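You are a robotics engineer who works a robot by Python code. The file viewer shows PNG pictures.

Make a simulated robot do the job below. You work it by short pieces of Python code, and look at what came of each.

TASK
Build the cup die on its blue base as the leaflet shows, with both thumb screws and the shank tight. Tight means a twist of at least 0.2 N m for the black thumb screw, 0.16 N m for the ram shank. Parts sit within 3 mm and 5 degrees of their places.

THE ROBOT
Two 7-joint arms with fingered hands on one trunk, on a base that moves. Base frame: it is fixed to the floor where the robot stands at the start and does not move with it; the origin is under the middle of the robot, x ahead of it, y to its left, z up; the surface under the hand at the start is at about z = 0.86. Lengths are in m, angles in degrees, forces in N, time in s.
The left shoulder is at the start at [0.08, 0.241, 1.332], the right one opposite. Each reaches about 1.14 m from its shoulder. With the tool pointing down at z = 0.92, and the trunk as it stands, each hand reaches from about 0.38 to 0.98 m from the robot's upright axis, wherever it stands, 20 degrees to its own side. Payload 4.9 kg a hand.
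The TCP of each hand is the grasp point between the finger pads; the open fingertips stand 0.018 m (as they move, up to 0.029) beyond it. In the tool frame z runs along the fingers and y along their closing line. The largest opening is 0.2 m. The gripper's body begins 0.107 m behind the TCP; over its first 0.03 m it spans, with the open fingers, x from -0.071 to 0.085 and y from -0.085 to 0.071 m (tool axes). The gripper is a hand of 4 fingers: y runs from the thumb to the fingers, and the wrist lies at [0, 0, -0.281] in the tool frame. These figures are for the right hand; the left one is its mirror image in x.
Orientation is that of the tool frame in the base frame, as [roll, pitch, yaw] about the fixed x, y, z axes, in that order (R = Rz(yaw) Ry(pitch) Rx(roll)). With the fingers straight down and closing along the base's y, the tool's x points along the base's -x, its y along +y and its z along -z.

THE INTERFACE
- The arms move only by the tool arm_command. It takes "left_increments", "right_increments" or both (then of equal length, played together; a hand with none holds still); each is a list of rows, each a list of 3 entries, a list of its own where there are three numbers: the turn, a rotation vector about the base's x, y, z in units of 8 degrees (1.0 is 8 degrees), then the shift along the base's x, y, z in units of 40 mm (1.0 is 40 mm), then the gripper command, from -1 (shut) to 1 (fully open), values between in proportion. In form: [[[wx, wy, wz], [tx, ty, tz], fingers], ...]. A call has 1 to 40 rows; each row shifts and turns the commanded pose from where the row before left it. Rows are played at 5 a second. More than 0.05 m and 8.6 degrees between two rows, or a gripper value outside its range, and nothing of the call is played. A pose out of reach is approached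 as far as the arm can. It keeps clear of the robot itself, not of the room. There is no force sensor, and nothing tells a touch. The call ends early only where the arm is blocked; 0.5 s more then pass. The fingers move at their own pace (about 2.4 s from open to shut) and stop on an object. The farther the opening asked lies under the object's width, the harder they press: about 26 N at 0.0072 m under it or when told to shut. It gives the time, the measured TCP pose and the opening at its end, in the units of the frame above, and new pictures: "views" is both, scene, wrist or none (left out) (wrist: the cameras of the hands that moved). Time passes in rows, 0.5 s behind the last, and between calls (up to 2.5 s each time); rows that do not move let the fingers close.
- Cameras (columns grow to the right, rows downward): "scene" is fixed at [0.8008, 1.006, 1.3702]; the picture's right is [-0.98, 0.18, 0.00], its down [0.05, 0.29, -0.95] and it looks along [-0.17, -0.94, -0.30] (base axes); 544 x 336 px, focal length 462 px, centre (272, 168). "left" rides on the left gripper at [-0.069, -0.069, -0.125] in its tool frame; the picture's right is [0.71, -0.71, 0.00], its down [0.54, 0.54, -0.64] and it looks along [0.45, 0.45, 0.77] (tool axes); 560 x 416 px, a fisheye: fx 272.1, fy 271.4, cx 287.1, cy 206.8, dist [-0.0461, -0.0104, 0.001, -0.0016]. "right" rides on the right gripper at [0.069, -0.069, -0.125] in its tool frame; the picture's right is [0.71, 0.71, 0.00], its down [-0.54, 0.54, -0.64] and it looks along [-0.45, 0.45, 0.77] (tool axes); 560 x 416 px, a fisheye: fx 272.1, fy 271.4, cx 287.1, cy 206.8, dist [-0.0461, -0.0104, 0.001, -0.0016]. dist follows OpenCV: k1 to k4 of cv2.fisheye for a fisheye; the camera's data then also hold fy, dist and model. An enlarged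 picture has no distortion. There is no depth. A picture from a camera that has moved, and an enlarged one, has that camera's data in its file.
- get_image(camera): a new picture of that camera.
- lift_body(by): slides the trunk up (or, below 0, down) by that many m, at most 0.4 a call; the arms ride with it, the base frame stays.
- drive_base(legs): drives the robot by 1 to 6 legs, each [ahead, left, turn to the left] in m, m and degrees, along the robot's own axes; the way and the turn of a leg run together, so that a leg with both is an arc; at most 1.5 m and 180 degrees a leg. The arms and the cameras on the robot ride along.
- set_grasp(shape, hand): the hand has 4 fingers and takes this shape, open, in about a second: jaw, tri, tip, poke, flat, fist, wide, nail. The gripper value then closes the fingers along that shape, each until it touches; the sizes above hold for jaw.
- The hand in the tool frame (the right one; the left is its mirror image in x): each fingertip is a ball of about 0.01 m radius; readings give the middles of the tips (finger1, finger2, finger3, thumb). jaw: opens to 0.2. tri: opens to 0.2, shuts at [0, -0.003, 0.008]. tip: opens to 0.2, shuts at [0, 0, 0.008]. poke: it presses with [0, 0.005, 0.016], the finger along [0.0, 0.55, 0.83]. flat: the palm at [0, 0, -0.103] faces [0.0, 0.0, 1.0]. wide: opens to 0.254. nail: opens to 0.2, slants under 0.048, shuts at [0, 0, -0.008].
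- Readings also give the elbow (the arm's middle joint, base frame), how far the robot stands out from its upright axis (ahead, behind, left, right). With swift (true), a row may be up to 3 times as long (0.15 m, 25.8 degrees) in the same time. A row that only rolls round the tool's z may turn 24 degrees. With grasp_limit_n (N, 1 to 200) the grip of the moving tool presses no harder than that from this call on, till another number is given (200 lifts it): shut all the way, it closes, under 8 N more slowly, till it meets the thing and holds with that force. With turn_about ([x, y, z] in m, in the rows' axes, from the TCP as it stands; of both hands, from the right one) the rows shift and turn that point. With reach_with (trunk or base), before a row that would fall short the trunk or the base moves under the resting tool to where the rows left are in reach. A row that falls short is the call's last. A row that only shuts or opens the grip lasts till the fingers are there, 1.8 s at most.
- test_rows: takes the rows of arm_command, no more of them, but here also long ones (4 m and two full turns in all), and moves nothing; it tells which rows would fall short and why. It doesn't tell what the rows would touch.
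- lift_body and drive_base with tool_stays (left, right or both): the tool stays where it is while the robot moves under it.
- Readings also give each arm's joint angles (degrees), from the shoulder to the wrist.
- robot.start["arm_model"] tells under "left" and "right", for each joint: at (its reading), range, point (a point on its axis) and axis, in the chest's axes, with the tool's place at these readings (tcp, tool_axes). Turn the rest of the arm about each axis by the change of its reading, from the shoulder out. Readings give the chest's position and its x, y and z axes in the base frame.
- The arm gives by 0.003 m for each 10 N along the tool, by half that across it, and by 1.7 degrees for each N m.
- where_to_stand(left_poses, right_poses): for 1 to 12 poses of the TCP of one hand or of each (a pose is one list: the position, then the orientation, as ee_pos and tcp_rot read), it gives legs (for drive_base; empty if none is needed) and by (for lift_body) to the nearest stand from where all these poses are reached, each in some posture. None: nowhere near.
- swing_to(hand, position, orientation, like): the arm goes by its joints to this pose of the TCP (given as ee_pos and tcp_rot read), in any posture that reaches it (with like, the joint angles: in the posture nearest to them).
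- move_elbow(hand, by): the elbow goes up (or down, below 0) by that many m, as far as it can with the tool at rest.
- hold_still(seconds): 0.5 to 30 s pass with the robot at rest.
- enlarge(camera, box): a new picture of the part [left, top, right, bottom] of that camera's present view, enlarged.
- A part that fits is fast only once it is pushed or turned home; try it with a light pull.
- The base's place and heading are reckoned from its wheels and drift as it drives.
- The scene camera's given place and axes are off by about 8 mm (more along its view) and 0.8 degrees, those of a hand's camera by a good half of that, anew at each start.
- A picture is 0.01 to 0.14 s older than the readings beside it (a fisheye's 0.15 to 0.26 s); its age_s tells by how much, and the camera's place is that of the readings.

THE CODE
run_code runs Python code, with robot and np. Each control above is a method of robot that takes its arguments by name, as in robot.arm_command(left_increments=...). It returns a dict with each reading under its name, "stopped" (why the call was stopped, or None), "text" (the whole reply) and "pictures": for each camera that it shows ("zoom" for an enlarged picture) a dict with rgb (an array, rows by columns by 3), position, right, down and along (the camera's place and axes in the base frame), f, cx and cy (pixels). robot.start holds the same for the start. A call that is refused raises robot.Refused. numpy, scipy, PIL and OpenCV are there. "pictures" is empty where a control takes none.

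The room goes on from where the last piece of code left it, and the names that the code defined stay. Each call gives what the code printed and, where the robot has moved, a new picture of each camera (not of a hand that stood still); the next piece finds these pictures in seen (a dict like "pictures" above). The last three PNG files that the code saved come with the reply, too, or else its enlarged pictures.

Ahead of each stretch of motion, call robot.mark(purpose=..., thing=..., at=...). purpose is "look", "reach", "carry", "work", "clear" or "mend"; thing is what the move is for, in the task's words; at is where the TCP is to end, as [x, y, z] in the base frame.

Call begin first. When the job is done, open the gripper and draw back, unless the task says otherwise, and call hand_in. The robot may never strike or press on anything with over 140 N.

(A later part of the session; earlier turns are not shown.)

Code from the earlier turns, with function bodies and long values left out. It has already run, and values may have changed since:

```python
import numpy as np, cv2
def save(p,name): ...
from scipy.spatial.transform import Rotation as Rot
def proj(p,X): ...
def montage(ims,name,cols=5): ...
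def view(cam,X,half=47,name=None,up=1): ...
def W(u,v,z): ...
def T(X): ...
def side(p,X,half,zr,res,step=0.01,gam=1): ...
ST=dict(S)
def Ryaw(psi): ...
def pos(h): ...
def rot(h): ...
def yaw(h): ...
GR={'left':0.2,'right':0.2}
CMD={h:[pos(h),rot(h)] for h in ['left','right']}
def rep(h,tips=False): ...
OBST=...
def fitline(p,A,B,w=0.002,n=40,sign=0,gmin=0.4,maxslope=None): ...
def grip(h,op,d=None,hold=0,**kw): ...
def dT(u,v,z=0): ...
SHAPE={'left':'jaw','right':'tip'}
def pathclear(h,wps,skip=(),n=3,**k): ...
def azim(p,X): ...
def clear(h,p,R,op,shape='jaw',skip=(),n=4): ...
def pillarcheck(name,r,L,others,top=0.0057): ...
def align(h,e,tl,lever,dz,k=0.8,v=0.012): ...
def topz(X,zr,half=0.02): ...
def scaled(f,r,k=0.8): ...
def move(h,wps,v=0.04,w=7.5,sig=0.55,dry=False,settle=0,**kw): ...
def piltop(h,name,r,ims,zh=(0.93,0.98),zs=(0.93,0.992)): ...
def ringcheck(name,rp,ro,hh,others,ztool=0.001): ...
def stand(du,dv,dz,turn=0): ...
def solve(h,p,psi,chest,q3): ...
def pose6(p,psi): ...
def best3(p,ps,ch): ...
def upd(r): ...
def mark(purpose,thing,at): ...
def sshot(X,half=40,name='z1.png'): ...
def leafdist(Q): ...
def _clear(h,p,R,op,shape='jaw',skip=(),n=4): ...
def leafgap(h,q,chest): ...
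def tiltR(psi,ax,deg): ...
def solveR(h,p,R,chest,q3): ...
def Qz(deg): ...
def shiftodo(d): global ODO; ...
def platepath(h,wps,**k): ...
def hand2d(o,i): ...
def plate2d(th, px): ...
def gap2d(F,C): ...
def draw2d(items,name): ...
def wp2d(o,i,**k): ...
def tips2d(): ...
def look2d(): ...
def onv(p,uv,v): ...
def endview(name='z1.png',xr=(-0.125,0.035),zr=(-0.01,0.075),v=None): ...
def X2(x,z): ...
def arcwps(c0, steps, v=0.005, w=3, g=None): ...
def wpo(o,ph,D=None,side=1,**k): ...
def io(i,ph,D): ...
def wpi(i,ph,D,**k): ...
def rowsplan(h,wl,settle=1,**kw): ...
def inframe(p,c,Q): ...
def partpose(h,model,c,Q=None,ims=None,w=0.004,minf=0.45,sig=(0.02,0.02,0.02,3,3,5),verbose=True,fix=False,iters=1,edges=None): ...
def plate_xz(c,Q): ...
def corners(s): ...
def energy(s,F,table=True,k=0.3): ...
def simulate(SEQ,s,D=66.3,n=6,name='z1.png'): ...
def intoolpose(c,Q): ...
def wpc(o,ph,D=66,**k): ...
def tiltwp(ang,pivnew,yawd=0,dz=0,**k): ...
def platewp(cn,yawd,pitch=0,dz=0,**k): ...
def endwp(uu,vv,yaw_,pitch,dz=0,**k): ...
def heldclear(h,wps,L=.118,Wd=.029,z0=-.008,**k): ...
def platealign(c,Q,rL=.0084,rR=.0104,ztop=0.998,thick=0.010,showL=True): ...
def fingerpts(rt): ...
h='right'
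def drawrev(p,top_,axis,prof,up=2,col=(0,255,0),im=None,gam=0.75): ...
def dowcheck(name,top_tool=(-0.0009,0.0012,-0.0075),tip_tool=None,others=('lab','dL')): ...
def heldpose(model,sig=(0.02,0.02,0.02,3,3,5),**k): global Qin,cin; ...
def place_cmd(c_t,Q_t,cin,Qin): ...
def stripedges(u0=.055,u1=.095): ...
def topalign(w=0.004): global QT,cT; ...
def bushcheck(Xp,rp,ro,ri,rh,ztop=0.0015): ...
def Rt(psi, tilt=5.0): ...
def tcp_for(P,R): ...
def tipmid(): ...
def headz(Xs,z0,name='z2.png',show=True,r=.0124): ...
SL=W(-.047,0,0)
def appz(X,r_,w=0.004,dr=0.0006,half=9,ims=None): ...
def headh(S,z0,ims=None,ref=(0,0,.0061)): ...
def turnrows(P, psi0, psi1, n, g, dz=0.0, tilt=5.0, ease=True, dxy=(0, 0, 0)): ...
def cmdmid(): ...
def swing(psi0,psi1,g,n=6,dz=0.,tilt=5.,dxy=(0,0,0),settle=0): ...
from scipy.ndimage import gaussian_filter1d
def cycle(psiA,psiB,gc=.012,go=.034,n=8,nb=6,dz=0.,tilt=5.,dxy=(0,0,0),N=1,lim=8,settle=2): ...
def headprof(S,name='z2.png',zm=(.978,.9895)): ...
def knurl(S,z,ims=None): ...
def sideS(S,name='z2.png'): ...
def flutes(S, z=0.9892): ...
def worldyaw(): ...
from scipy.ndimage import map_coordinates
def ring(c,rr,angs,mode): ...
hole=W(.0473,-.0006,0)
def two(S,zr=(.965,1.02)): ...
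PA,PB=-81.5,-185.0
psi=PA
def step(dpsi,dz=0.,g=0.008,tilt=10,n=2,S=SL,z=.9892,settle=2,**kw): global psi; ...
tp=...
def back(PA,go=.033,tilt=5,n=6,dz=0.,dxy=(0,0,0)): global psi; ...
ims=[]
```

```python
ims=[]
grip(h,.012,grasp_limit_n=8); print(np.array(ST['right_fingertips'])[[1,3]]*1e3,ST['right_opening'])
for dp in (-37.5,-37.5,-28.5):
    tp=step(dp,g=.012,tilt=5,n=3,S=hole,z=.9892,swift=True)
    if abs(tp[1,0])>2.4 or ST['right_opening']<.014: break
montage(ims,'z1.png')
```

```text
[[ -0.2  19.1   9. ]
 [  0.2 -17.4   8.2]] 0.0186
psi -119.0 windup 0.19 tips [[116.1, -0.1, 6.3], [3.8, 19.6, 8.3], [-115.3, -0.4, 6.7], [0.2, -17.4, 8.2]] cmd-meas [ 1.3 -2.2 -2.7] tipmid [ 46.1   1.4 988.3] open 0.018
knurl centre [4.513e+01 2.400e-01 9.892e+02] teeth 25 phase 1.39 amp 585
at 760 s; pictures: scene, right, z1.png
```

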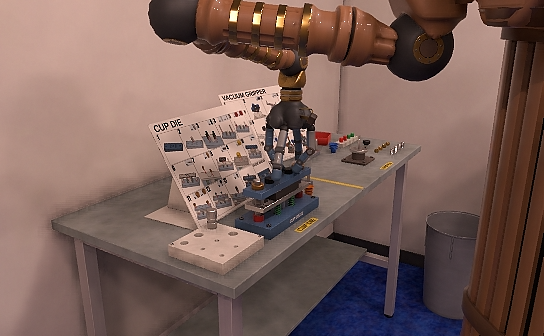

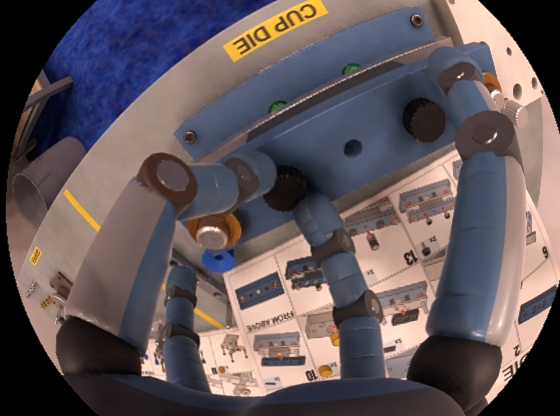

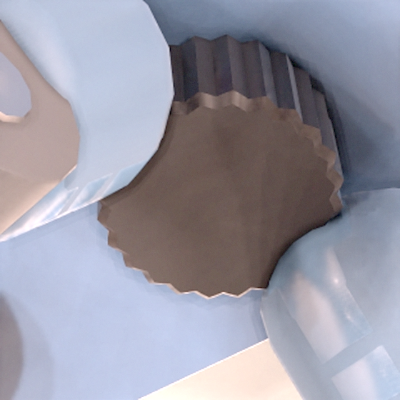

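```python
w0=-np.degrees(Rot.from_matrix(CMD[h][1]@rot(h).T).as_rotvec())[2]
grip(h,.033,hold=1); w1=-np.degrees(Rot.from_matrix(CMD[h][1]@rot(h).T).as_rotvec())[2]; print('windup',w0,w1); rep(h,True)
upd(robot.get_image(camera='right')); ims=[]; phR0=knurl(hole,.9892,ims); montage(ims,'z1.png')
OBST['scrR']=('c',.047,0,.013,.9895)
RJ=Ryaw(-82.6); pJ=np.r_[W(.0465,0,0)[:2],1.045]+np.array([0.001,-.003,-.003])
wps=[dict(d=[0,0,.02],v=.015),dict(p=pJ,R=RJ,v=.02,w=10)]
pathclear(h,wps,skip=('top','scrR'),n=4)
print(clear(h,pJ+[0,0,.003],RJ,.2,'jaw'))
mark('reach','second thumb screw',np.r_[hole[:2],.996])
move(h,wps); r=upd(robot.set_grasp(shape='jaw',hand=h)); SHAPE[h]='jaw'; GR[h]=0.2; tipz=0.008; psi=-82.6; rep(h,True)
```

```text
windup 0.19145804987214662 0.191284375341293
t 761.8 right [ 0.5256 -0.1709  0.9987] T [ 48.6   1.8 998.7] rpy [179.9, -5.0, 61.2] psi -118.8 open 0.0343 cmd-meas [ 0.5 -1.9 -5. ] [ 0.05  0.09 -0.19]
   q [8.8, 98.5, 103.1, 133.7, 91.0, 79.3, 67.1] elbow [0.7967, 0.0825, 1.3879] chest z 1.3303
   tips [[145.0, 0.4, -14.4], [-0.4, 26.6, 7.8], [-144.2, 0.3, -11.8], [0.1, -25.5, 7.4]]
knurl centre [ 46.75   2.06 989.2 ] teeth 24 phase 3.89 amp 846
clear [(20.6, 'bushR', 'th'), (22.5, 'block', 'th'), (25.6, 'pilL', 'f1'), (27.3, 'pilR', 'th')]
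[(61.7, 'top', 'th'), (64.2, 'bushR', 'th'), (64.7, 'pilR', 'th'), (65.7, 'scrL', 'f2')]
Traceback (most recent call last):
  File "code340", line 10, in <module>
    move(h,wps); r=upd(robot.set_grasp(shape='jaw',hand=h)); SHAPE[h]='jaw'; GR[h]=0.2; tipz=0.008; psi=-82.6; rep(h,True)
    ~~~~^^^^^^^
  File "code101", line 7, in move
    return play(h,rows,out,**kw)
  File "code34", line 6, in play
    r=upd(robot.arm_command(**{h+'_increments':rows[i:i+40]},views='both' if last else 'none',**kw))
          ~~~~~~~~~~~~~~~~~^^^^^^^^^^^^^^^^^^^^^^^^^^^^^^^^^^^^^^^^^^^^^^^^^^^^^^^^^^^^^^^^^^^^^^^^
Refused: row 4 steps farther than a row can; nothing moved
at 762 s; pictures: scene, right, z1.png
```

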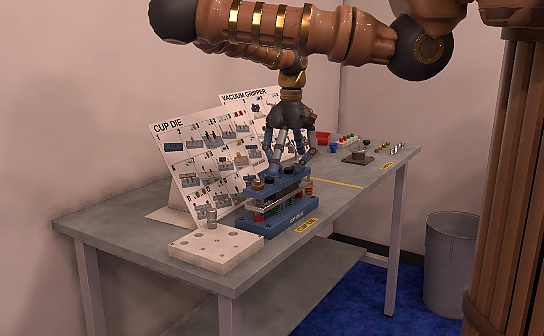

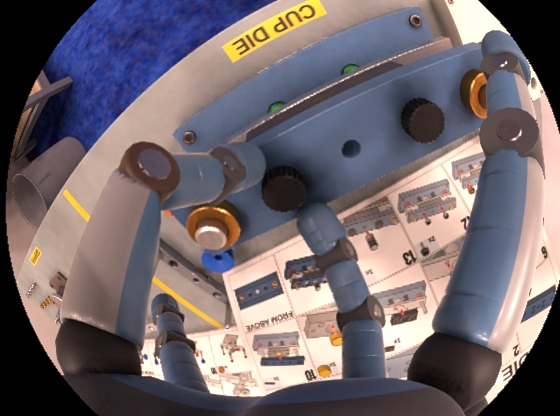

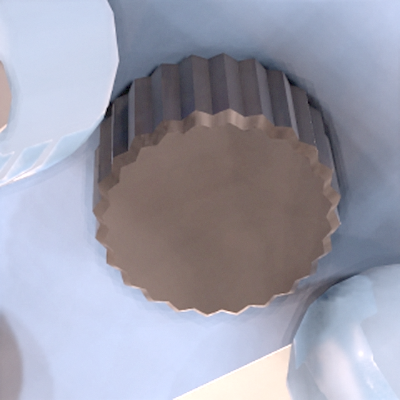

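```python
wps=[dict(d=[0,0,.02],v=.015),dict(p=pJ,R=RJ,v=.02,w=8)]
move(h,wps); r=upd(robot.set_grasp(shape='jaw',hand=h)); SHAPE[h]='jaw'; GR[h]=0.2; tipz=0.008; psi=-82.6; rep(h,True)
upd(robot.get_image(camera='right')); ims=[]; knurl(hole,.9892,ims); knurl(SL,.9892,ims); montage(ims,'z1.png')
```

```text
t 764.8 right [ 0.5268 -0.1681  1.0467] T [4.5800e+01 8.0000e-01 1.0467e+03] rpy [-179.8, -0.2, 97.3] psi -82.7 open 0.1889 cmd-meas [-0.1 -3.  -4.7] [-0.17 -0.22  0.1 ]
   q [3.4, 101.3, 96.3, 136.6, 86.6, 77.6, 33.3] elbow [0.8037, 0.1239, 1.414] chest z 1.3303
   tips [[110.8, -0.3, 8.1], [0.0, 108.1, 8.7], [-111.0, 0.4, 8.1], [-0.1, -108.4, 8.8]]
knurl centre [ 46.33   1.51 989.2 ] teeth 24 phase 3.81 amp 480
knurl centre [-47.76   2.81 989.2 ] teeth 25 phase 1.52 amp 491
at 765 s; pictures: scene, right, z1.png
```

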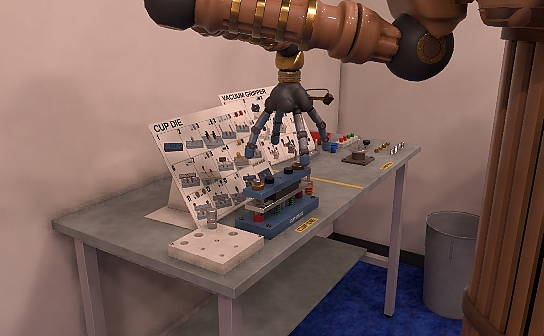

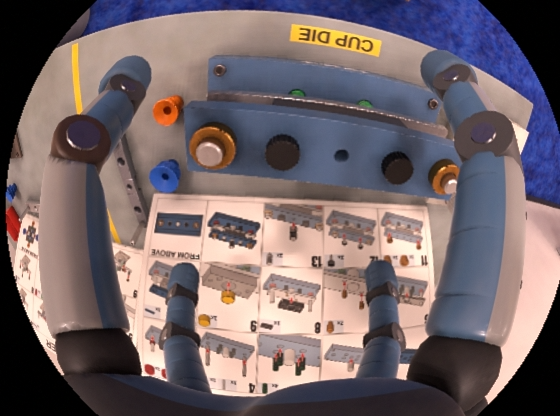

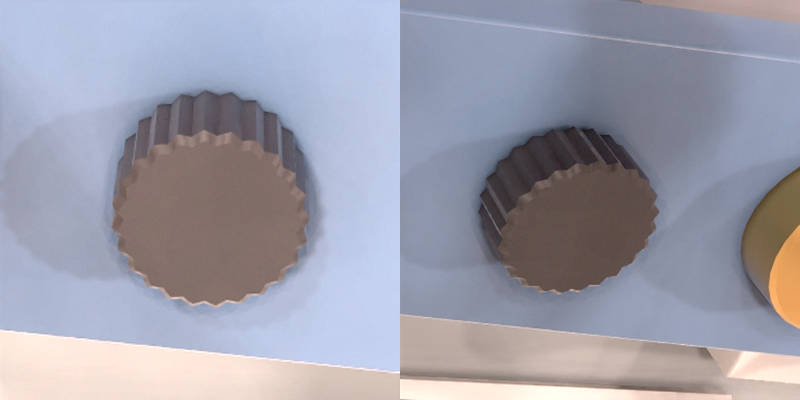

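```python
move(h,[dict(d=dT(.0005,.0005,-.02),g=.034,n=11)],settle=3,grasp_limit_n=26); rep(h,True)
upd(robot.get_image(camera='right')); ims=[]; knurl(hole,.9892,ims); montage(ims,'z1.png')
```

```text
t 769.1 right [ 0.5263 -0.1706  1.0249] T [  47.9    2.1 1024.9] rpy [-179.8, -0.2, 97.3] psi -82.7 open 0.0334 cmd-meas [ 0.5 -1.2 -2.9] [-0.17 -0.22  0.1 ]
   q [4.2, 99.9, 99.1, 136.2, 89.5, 76.7, 32.8] elbow [0.8018, 0.1201, 1.4045] chest z 1.3303
   tips [[21.5, -0.3, 5.7], [-0.2, 20.9, 5.9], [-21.5, 0.1, 5.4], [0.7, -22.9, 6.7]]
knurl centre [4.700e+01 9.200e-01 9.892e+02] teeth 25 phase 4.24 amp 282
at 769 s; pictures: scene, right, z1.png
```

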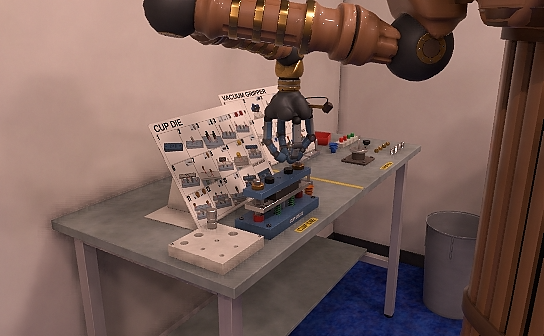

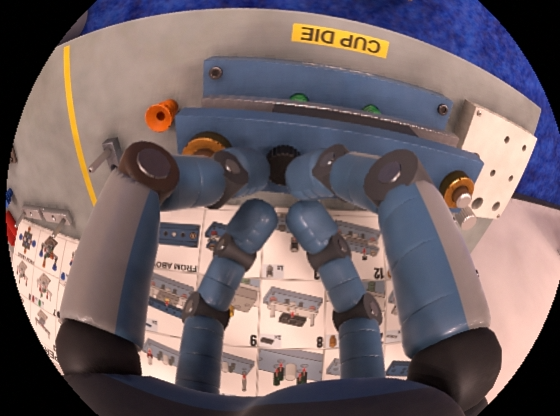

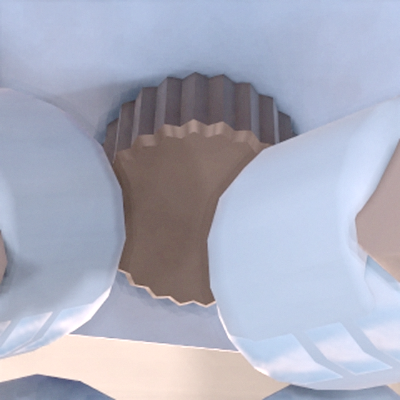

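```python
move(h,[dict(d=dT(-.0009,-.0012,-.008),n=3)],settle=1); rep(h,True)
tp=np.array(ST['right_fingertips']); rr=np.linalg.norm(tp[:,:2],axis=1); print(rr)
if rr.min()>.0245:
    dz=.9965-pos(h)[2]
    move(h,[dict(d=[0,0,dz],v=.006)],settle=2); rep(h,True)
upd(robot.get_image(camera='right')); ims=[]; knurl(hole,.9892,ims); montage(ims,'z1.png'); upd(robot.get_image(camera='scene')); sideS(hole)
```

```text
t 770.5 right [ 0.5246 -0.1684  1.0164] T [ 4.7500e+01 -6.0000e-01  1.0164e+03] rpy [-179.8, -0.2, 97.3] psi -82.7 open 0.0342 cmd-meas [ 1.9 -1.9 -2.4] [-0.17 -0.22  0.1 ]
   q [4.4, 99.3, 100.1, 136.4, 90.7, 76.4, 32.3] elbow [0.8052, 0.1193, 1.3955] chest z 1.3303
   tips [[26.6, -0.4, 7.8], [-0.8, 26.0, 8.0], [-26.7, 0.1, 8.5], [0.3, -26.6, 9.1]]
[0.02660301 0.0260123  0.02670019 0.02660169]
t 772.0 right [ 0.5255 -0.1689  0.9983] T [4.730e+01 4.000e-01 9.983e+02] rpy [-179.8, -0.2, 97.3] psi -82.7 open 0.0342 cmd-meas [ 1.  -1.4 -4.2] [-0.17 -0.22  0.1 ]
   q [4.8, 98.0, 102.6, 136.0, 93.4, 75.6, 32.0] elbow [0.8062, 0.1161, 1.3823] chest z 1.3303
   tips [[26.6, -0.4, 7.8], [-0.8, 26.0, 8.0], [-26.7, 0.1, 8.5], [0.3, -26.6, 9.1]]
knurl centre [ 46.32   1.85 989.2 ] teeth 21 phase 8.05 amp 165
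at 772 s; pictures: scene, right, z1.png, z2.png
```

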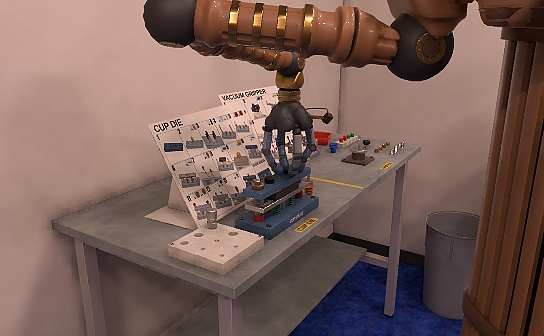

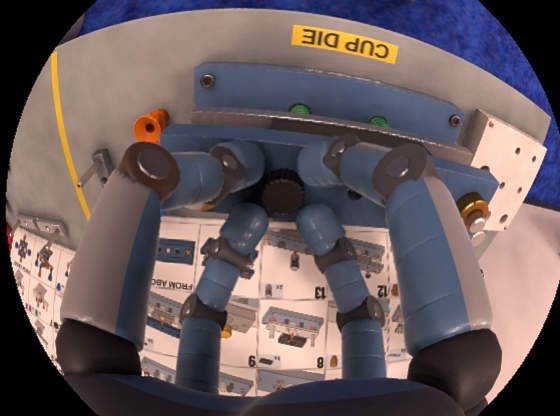

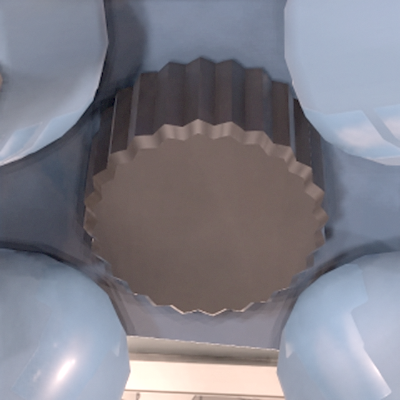

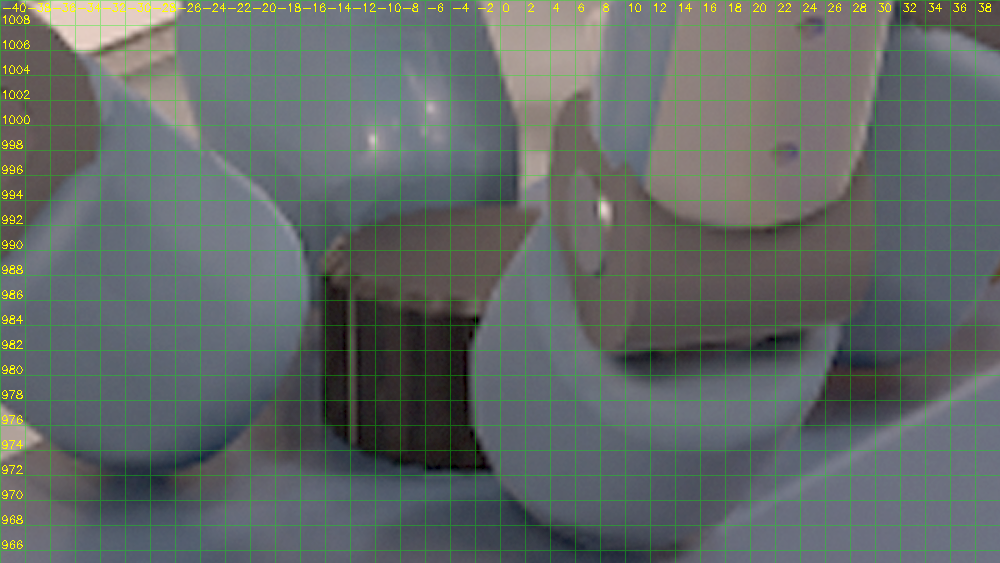

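```python
def star(S,ims=None,zt=.9882,zb=.9762,r1=.0130,r0=.0120,N=24,w=.003,half=34,verbose=True):
    X=np.r_[S[:2],zt]; p=view(h,X,half); a0=np.radians(azim(p,X))
    G=np.log(gaussian_filter1d(gaussian_filter1d(p['rgb'][...,2].astype(float),1,axis=0),1,axis=1)+6)
    a=np.radians(np.arange(0,360,1.25)); cs=np.cos(a-a0); keep=abs(cs)>.25; a=a[keep]; z=np.where(cs[keep]>0,zb,zt); U=np.c_[np.cos(a),np.sin(a),0*a]
    def sc(x):
        t=((np.degrees(a)-x[2])/(360/N))%1; r=r0+(r1-r0)*abs(2*t-1); C=np.c_[0*a+X[0]+x[0]*1e-3,0*a+X[1]+x[1]*1e-3,z]
        v=[]
        for dr in (-.00022,.00022):
            uv=proj(p,C+U*(r+dr)[:,None])-.5; v.append(map_coordinates(G,[uv[:,1],uv[:,0]],order=1,mode='nearest'))
        return np.clip(v[1]-v[0],-.1,.25).mean()
    g=np.arange(-w*1e3,w*1e3+.01,.3); L=sorted([(sc([x,y,ph]),x,y,ph) for x in g for y in g for ph in np.arange(0,360/N,360/N/5)],reverse=True)[:6]
    from scipy.optimize import minimize
    R_=[minimize(lambda x:-sc(x),l[1:],method='Nelder-Mead',options=dict(initial_simplex=np.array(l[1:])+np.array([[0,0,0],[.2,0,0],[0,.2,0],[0,0,1.5]]),xatol=.01,fatol=1e-5)) for l in L]; b=min(R_,key=lambda r:r.fun); x=b.x
    c=X+[x[0]*1e-3,x[1]*1e-3,0]
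    if verbose: print('star centre',(T(c)*1e3).round(2)[:2],'phase %.2f score %.3f'%(x[2]%(360/N),-b.fun))
    if ims is not None:
        im=np.clip(255*(p['rgb']/max(np.percentile(p['rgb'],99),1))**.6,0,255).astype(np.uint8).copy()
        t=((np.degrees(a)-x[2])/(360/N))%1; r=r0+(r1-r0)*abs(2*t-1)
        for u_,v_ in proj(p,np.c_[0*a+c[0],0*a+c[1],z]+U*r[:,None]): cv2.circle(im,(int(u_),int(v_)),1,(0,255,0),-1)
        ims.append(cv2.resize(im,(400,400)))
    return x[2]%(360/N),c
ims=[]
for r0 in (.0118,.0121,.0124): star(hole,ims,r0=r0)
montage(ims,'z1.png')
```

```text
star centre [46.2   2.64] phase 10.13 score 0.137
star centre [46.16  2.64] phase 9.89 score 0.178
star centre [46.29  2.49] phase 9.65 score 0.180
at 772 s; pictures: z1.png
```

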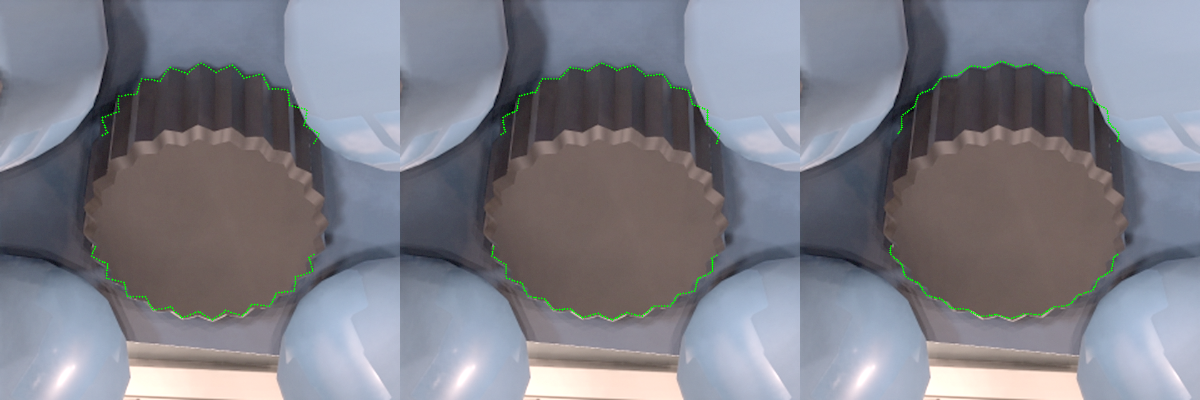

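```python
def wind(): return -np.degrees(Rot.from_matrix(CMD[h][1]@rot(h).T).as_rotvec())[2]
def state(S,tag=''):
    tp=np.array(ST['right_fingertips'])*1e3
    tan=[-tp[0,1],tp[1,0],tp[2,1],-tp[3,0]]
    print(tag,'psi %.1f wind %.2f q7 %.1f'%(psi,wind(),ST['right_joint angles'][6]),'lag',np.round(tan,1),'r',np.linalg.norm(tp[:,:2],axis=1).round(1),'z',tp[:,2].round(1),'cmd-meas',((CMD[h][0]-pos(h))*1e3).round(1),'tcp',(T(pos(h))*1e3).round(1),'open',ST['right_opening'])
    upd(robot.get_image(camera='right')); return star(S,ims,r0=.0122,zb=.976)
def jstep(dpsi,S,dz=0.,g=.008,n=2,settle=1,tilt=0,**kw):
    global psi
    rowsplan(h,turnrows(cmdmid(),psi,psi+dpsi,n,g,dz,tilt,ease=False),settle=settle,**kw); psi+=dpsi
    return state(S)
ims=[]; state(hole,'open')
mark('work','second thumb screw',pos(h))
grip(h,.008,d=dT(-.0005,.001,-.003),hold=1,grasp_limit_n=26); state(hole,'shut')
jstep(-6,hole); montage(ims,'z1.png')
```

```text
open psi -82.6 wind -0.10 q7 32.0 lag [ 0.4 -0.8  0.1 -0.3] r [26.6 26.  26.7 26.6] z [7.8 8.  8.5 9.1] cmd-meas [ 1.  -1.4 -4.2] tcp [4.730e+01 4.000e-01 9.983e+02] open 0.0342
star centre [46.29  2.6 ] phase 10.13 score 0.180
shut psi -82.6 wind 0.00 q7 31.8 lag [ 0.9  1.2 -0.1 -0.8] r [19.6 19.5 19.  19.3] z [7.8 6.8 7.5 7.5] cmd-meas [ 2.  -2.3 -2.3] tcp [ 46.8   0.  993.4] open 0.0247
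star centre [45.81  0.2 ] phase 10.65 score 0.094
 psi -88.6 wind 0.10 q7 37.6 lag [1.5 1.8 1.  0.3] r [16.  16.3 16.4 16. ] z [5.3 4.1 4.7 4.9] cmd-meas [ 1.2 -1.6 -2.4] tcp [ 46.7   1.1 993.5] open 0.0241
star centre [48.28 -3.71] phase 1.25 score 0.046
at 775 s; pictures: scene, right, z1.png
```

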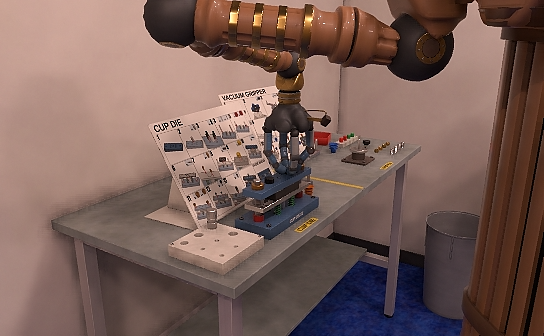

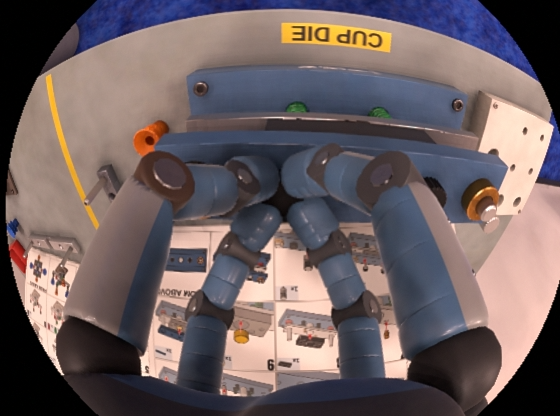

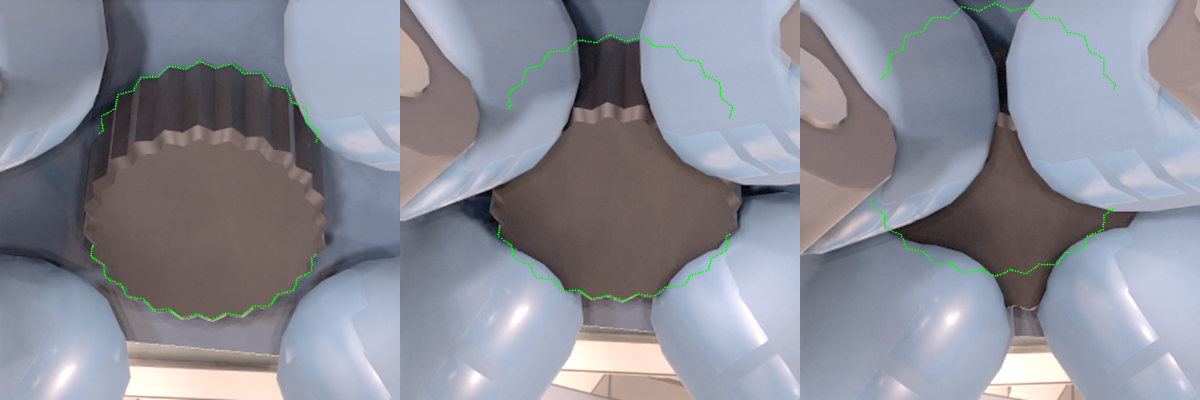

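```python
upd(robot.get_image(camera='scene')); sshot(W(0,0,.95),60,'z1.png'); X=np.r_[hole[:2],.98]; save(side(view('scene',X,22),X,0.06,(.94,1.015),0.00012,0.005,0.55),'z2.png')
```

```text
at 775 s; pictures: z1.png, z2.png
```

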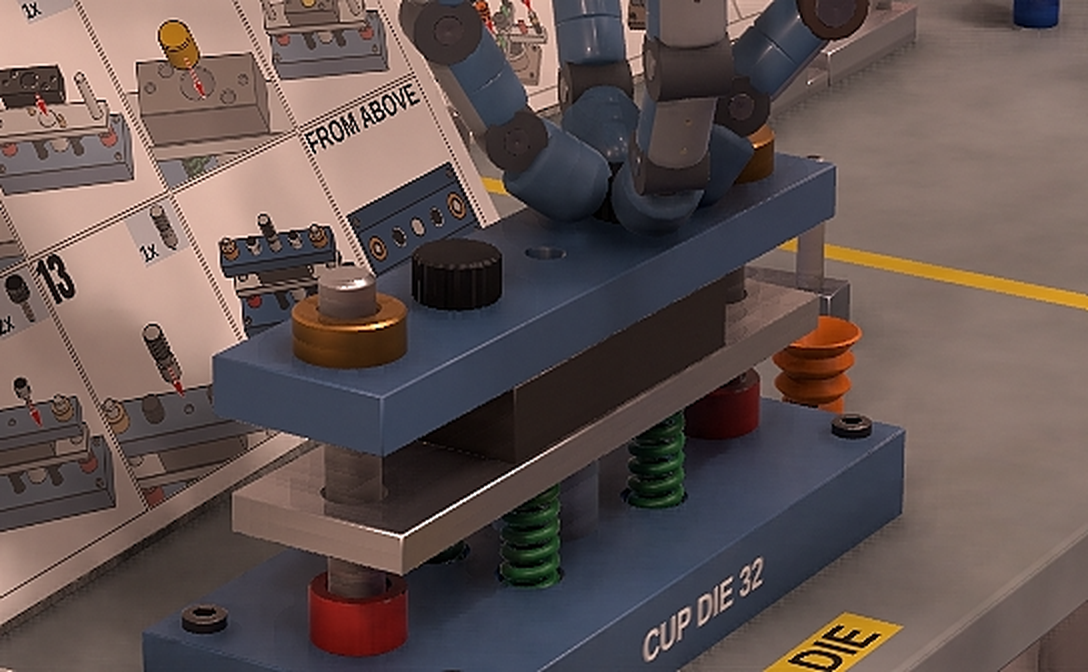

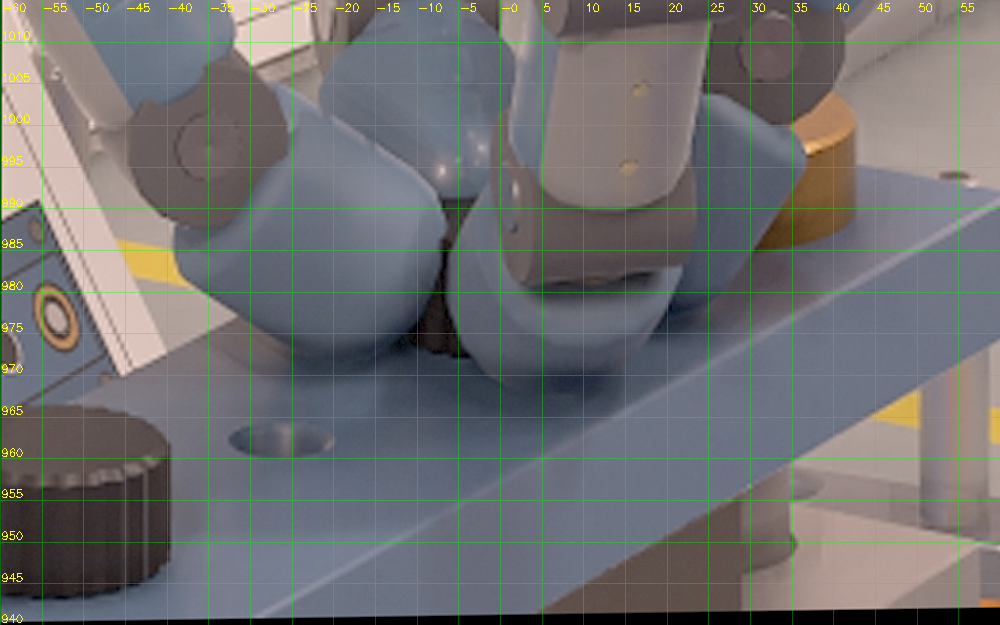

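```python
def edgeang(A,B,half=130,w=0.005,show=None):
    l=fitline(view(h,(A+B)/2,half),A,B,w,maxslope=0.08,n=120)
    d=T(l['B'])-T(l['A']); d0=T(B)-T(A); return float(np.degrees(np.arctan2(d[1],d[0])-np.arctan2(d0[1],d0[0]))),l
def yaws(pr=True):
    a,l=edgeang(W(-.10,-.055,.8904),W(.11,-.055,.8904),150); b,l2=edgeang(W(-.04,-.0287,.9755),W(.11,-.0287,.9755),150)
    tw=((yaw(h)-a-psi+180)%360)-180
    if pr: print('   true-cmd yaw %.2f (%.2f) plate yaw vs base %.2f (%.2f)  v base %.1f plate %.1f'%(tw,l['frac'],b-a,l2['frac'],(T(l['A'])[1]+T(l['B'])[1])*500,(T(l2['A'])[1]+T(l2['B'])[1])*500))
    return tw,b-a
for i in range(3): upd(robot.get_image(camera='right')); yaws()
```

```text
true-cmd yaw 0.41 (0.96) plate yaw vs base -1.18 (0.92)  v base -58.4 plate -26.6
   true-cmd yaw 0.41 (0.97) plate yaw vs base -1.18 (0.92)  v base -58.4 plate -26.6
   true-cmd yaw 0.41 (0.96) plate yaw vs base -1.17 (0.92)  v base -58.4 plate -26.6
at 775 s; pictures: 2328_zoom.png, 2330_zoom.png, 2331_zoom.png
```

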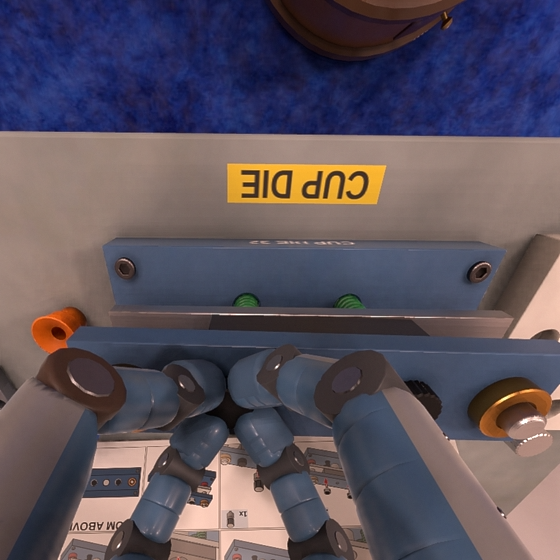

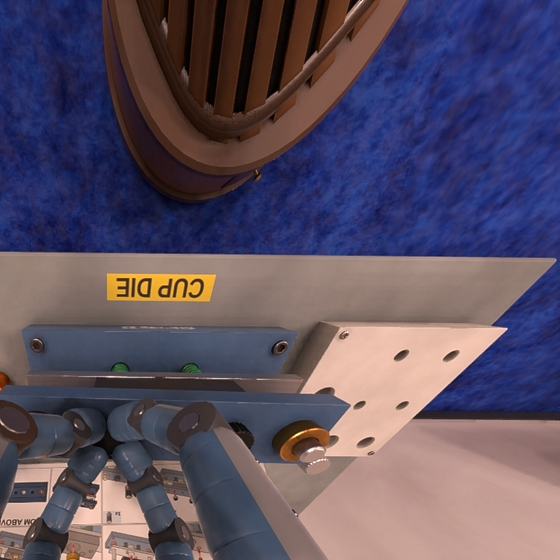

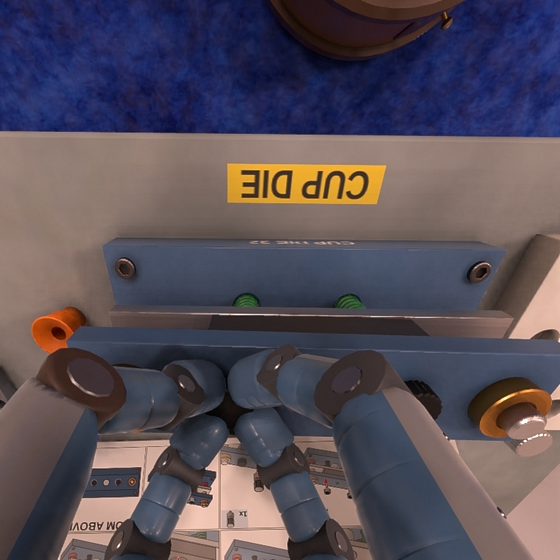

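```python
def state(S,tag=''):
    tp=np.array(ST['right_fingertips'])*1e3
    tan=[-tp[0,1],tp[1,0],tp[2,1],-tp[3,0]]
    print(tag,'psi %.1f wind %.2f q7 %.1f'%(psi,wind(),ST['right_joint angles'][6]),'lag',np.round(tan,1),'r',np.linalg.norm(tp[:,:2],axis=1).round(1),'z',tp[:,2].round(1),'cmd-meas',((CMD[h][0]-pos(h))*1e3).round(1),'tcp',(T(pos(h))*1e3).round(1),'open',ST['right_opening'])
    upd(robot.get_image(camera='right')); y=yaws()
    p=view(h,np.r_[S[:2],.988],34); ims.append(cv2.resize(np.clip(255*(p['rgb']/max(np.percentile(p['rgb'],99),1))**.6,0,255).astype(np.uint8),(400,400)))
    return y
ims=[]; state(hole); jstep(-7,hole); montage(ims,'z1.png'); upd(robot.get_image(camera='scene')); X=np.r_[hole[:2],.98]; save(side(view('scene',X,22),X,0.06,(.955,1.015),0.00012,0.005,0.55),'z2.png')
```

```text
psi -88.6 wind 0.10 q7 37.6 lag [1.5 1.8 1.  0.3] r [16.  16.3 16.4 16. ] z [5.3 4.1 4.7 4.9] cmd-meas [ 1.2 -1.6 -2.4] tcp [ 46.7   1.1 993.5] open 0.0241
   true-cmd yaw 0.41 (0.97) plate yaw vs base -1.18 (0.92)  v base -58.4 plate -26.6
 psi -95.6 wind 0.40 q7 44.5 lag [3.4 2.9 2.3 0.3] r [16.2 15.9 16.1 16. ] z [5.1 4.8 5.  4.9] cmd-meas [ 1.1 -1.5 -2.5] tcp [ 46.7   1.3 993.6] open 0.0241
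   true-cmd yaw 0.62 (0.97) plate yaw vs base -1.11 (0.98)  v base -58.7 plate -26.7
at 776 s; pictures: scene, right, z1.png, z2.png
```

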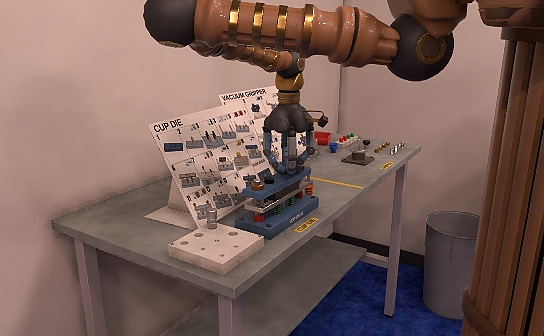

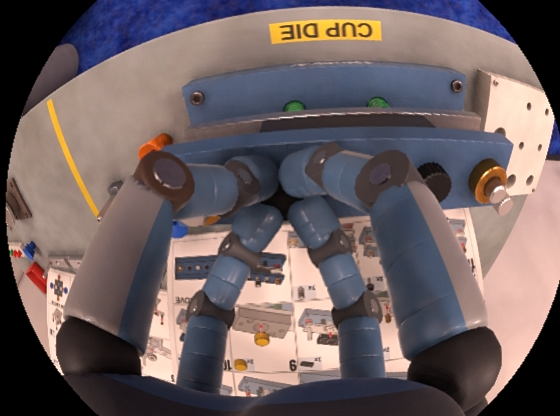

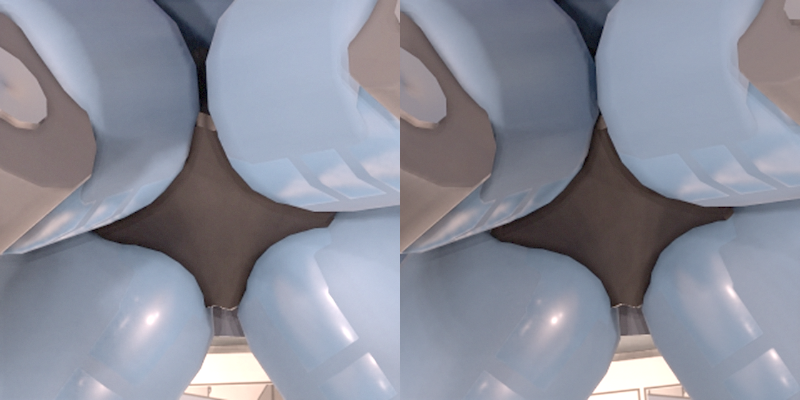

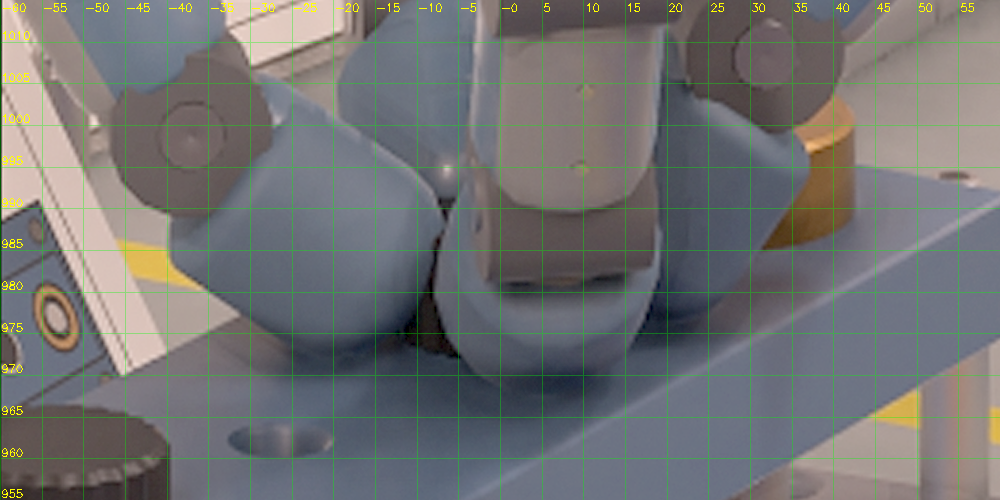

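```python
jstep(-6,hole); montage(ims,'z1.png')
```

```text
psi -101.6 wind 0.60 q7 50.4 lag [3.4 2.9 2.3 0.3] r [16.2 15.9 16.1 16. ] z [5.1 4.8 5.  4.9] cmd-meas [ 1.  -1.6 -2.5] tcp [ 46.6   1.3 993.6] open 0.024
   true-cmd yaw 0.91 (1.00) plate yaw vs base -1.19 (0.93)  v base -58.2 plate -26.4
at 777 s; pictures: scene, right, z1.png
```

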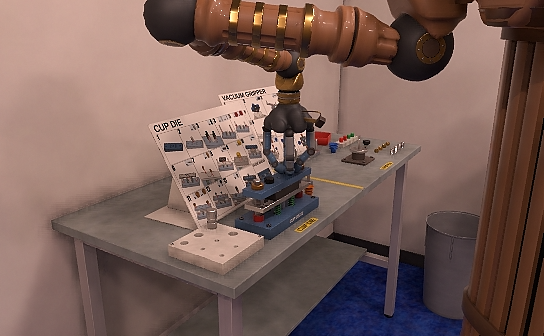

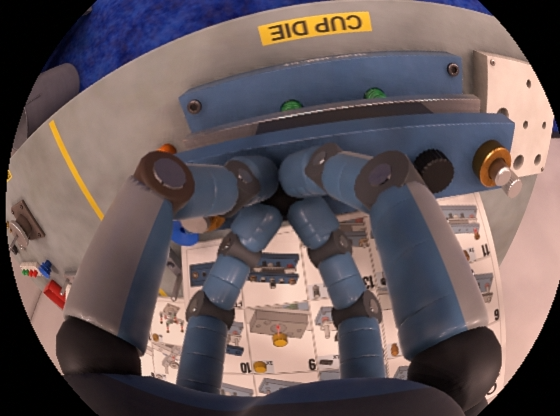

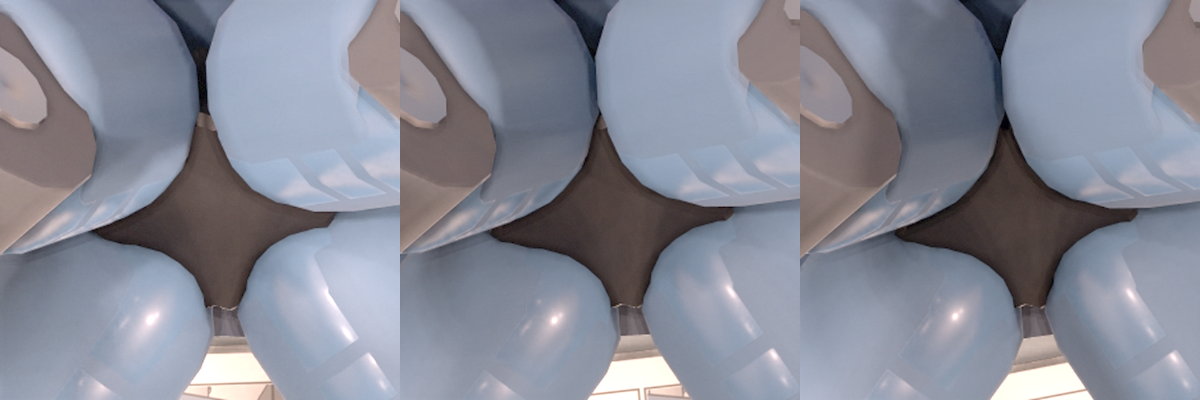

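```python
y0=jstep(-4,hole)
grip(h,.028,hold=2); y1=state(hole,'open'); ph,c=star(hole,ims,r0=.0122,zb=.976); montage(ims,'z1.png',3)
```

```text
psi -105.6 wind -0.10 q7 54.7 lag [1.8 1.9 1.5 0.3] r [15.3 14.9 17.2 16. ] z [3.9 5.4 6.2 4.9] cmd-meas [ 1.5 -2.6 -4.5] tcp [4.620e+01 2.000e-01 9.956e+02] open 0.0238
   true-cmd yaw 0.82 (1.00) plate yaw vs base -1.08 (0.87)  v base -56.6 plate -26.8
open psi -105.6 wind -0.20 q7 54.9 lag [2.2 1.9 2.8 0.4] r [17.1 18.1 19.  18. ] z [5.1 5.2 5.6 5. ] cmd-meas [ 1.3 -2.1 -4.3] tcp [4.640e+01 7.000e-01 9.954e+02] open 0.0284
   true-cmd yaw 0.06 (0.98) plate yaw vs base -0.96 (0.78)  v base -58.6 plate -26.5
star centre [47.04  1.15] phase 10.06 score 0.074
at 780 s; pictures: scene, right, z1.png
```

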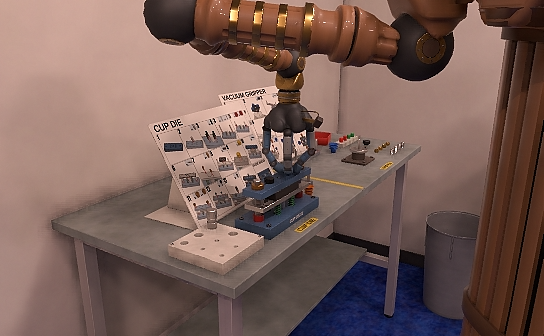

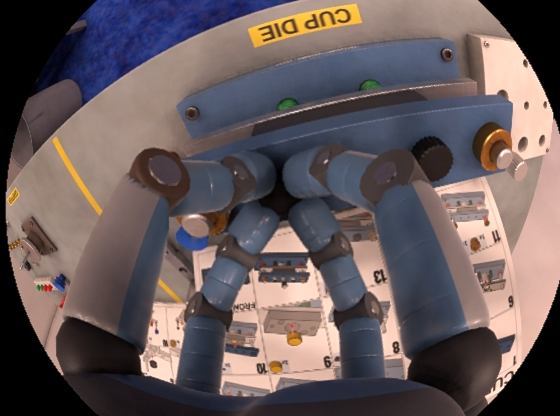

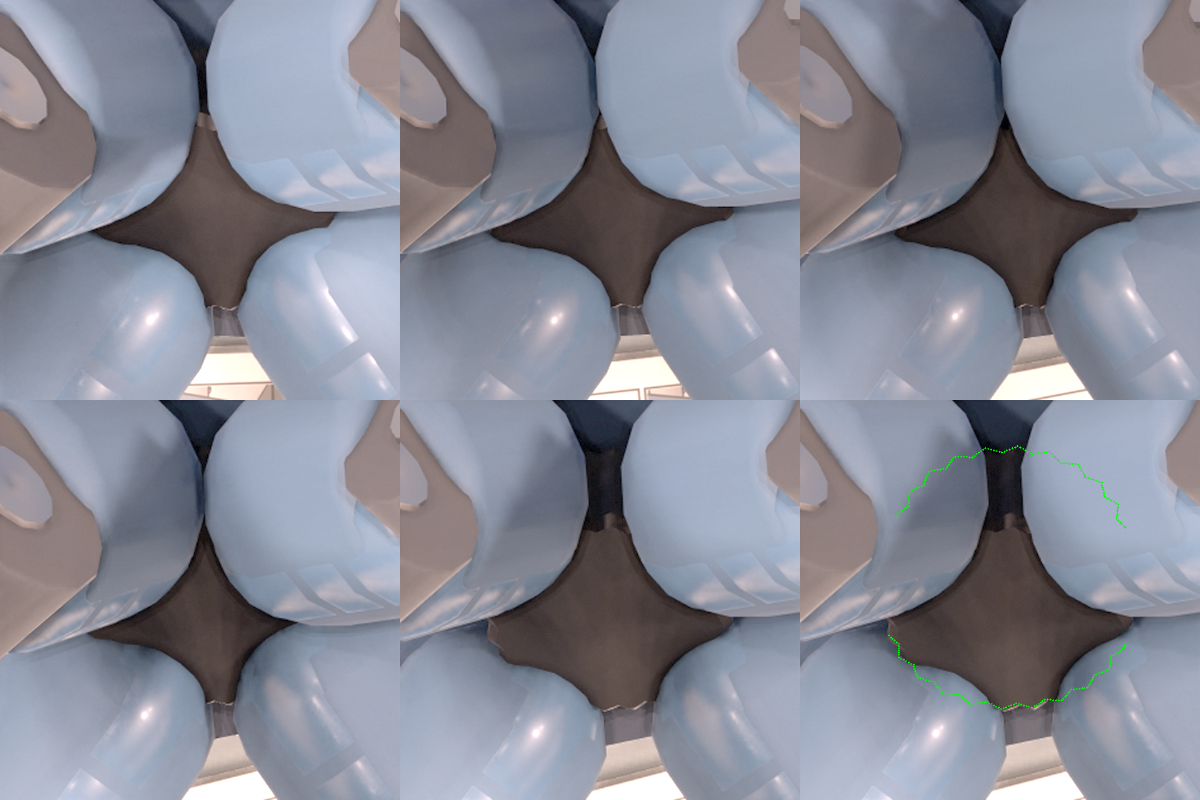

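```python
mark('clear','second thumb screw',pos(h)+[0,0,.025])
grip(h,.033,hold=1); state(hole,'open')
tp=np.array(ST['right_fingertips']); rr=np.linalg.norm(tp[:,:2],axis=1); print(rr)
ims=[]; ph,c=star(hole,ims,r0=.0122,zb=.976); montage(ims,'z1.png',3)
```

```text
open psi -105.6 wind -0.20 q7 54.9 lag [ 2.8  1.9  1.8 -0.3] r [19.6 21.1 22.2 20.4] z [5.1 4.1 6.1 5.1] cmd-meas [-0.1 -2.1 -3.3] tcp [ 45.4   1.7 994.4] open 0.032
   true-cmd yaw 0.09 (0.98) plate yaw vs base -1.00 (0.70)  v base -58.5 plate -26.7
[0.01960102 0.02108578 0.02217318 0.02040221]
star centre [45.51  0.97] phase 11.88 score 0.109
at 781 s; pictures: scene, right, z1.png
```

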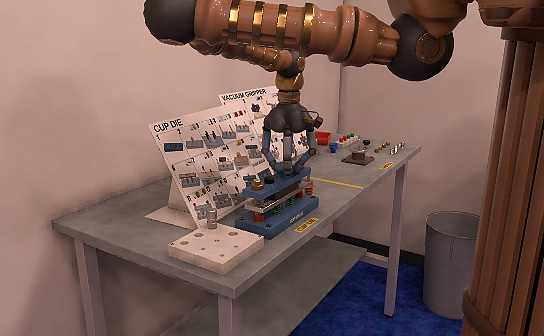

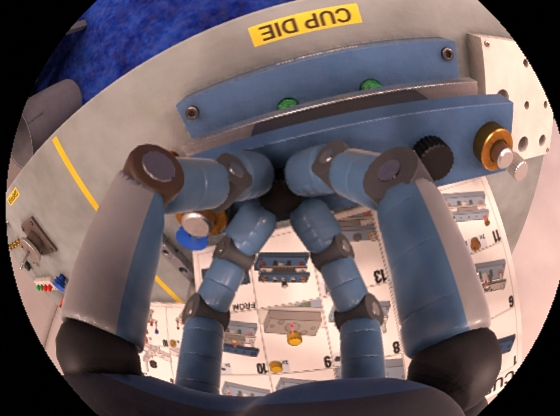

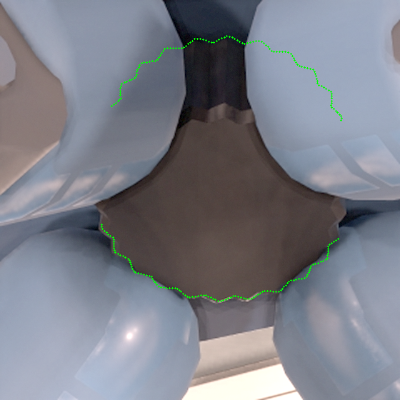

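```python
RJ=Ryaw(-82.6); SLn=W(-.0477,.0022,0)
pL=np.r_[SLn[:2],1.017]+np.array([0.001,-.002,-.003])
wps=[dict(d=[0,0,.022],v=.011,g=.034),dict(p=np.r_[W(-.03,0,0)[:2],1.02],R=RJ,v=.03),dict(p=pL,v=.012)]
pathclear(h,wps,skip=('top','scrR'),n=4)
mark('reach','first thumb screw',np.r_[SLn[:2],.994])
move(h,wps,settle=2); psi=-82.6; ims=[]; state(SLn,'hover'); ph,c=star(SLn,ims,r0=.0122,zb=.976); star(hole,ims,r0=.0122,zb=.976); montage(ims,'z1.png',3)
```

```text
clear [(0.5, 'bushR', 'f3'), (5.7, 'pilR', 'f3'), (9.2, 'scrL', 'f1'), (17.5, 'bushL', 'f2')]
hover psi -82.6 wind -0.00 q7 43.7 lag [-0.  -0.6  0.2 -0.4] r [25.8 26.7 26.  25.7] z [7.6 8.7 8.5 8.5] cmd-meas [ 1.5 -1.3 -2.7] tcp [ -46.8    2.3 1016.7] open 0.0345
   true-cmd yaw -0.38 (1.00) plate yaw vs base -0.70 (0.94)  v base -57.1 plate -32.8
star centre [-46.76   3.02] phase 8.46 score 0.200
star centre [47.69  0.92] phase 3.16 score 0.069
at 783 s; pictures: scene, right, z1.png
```

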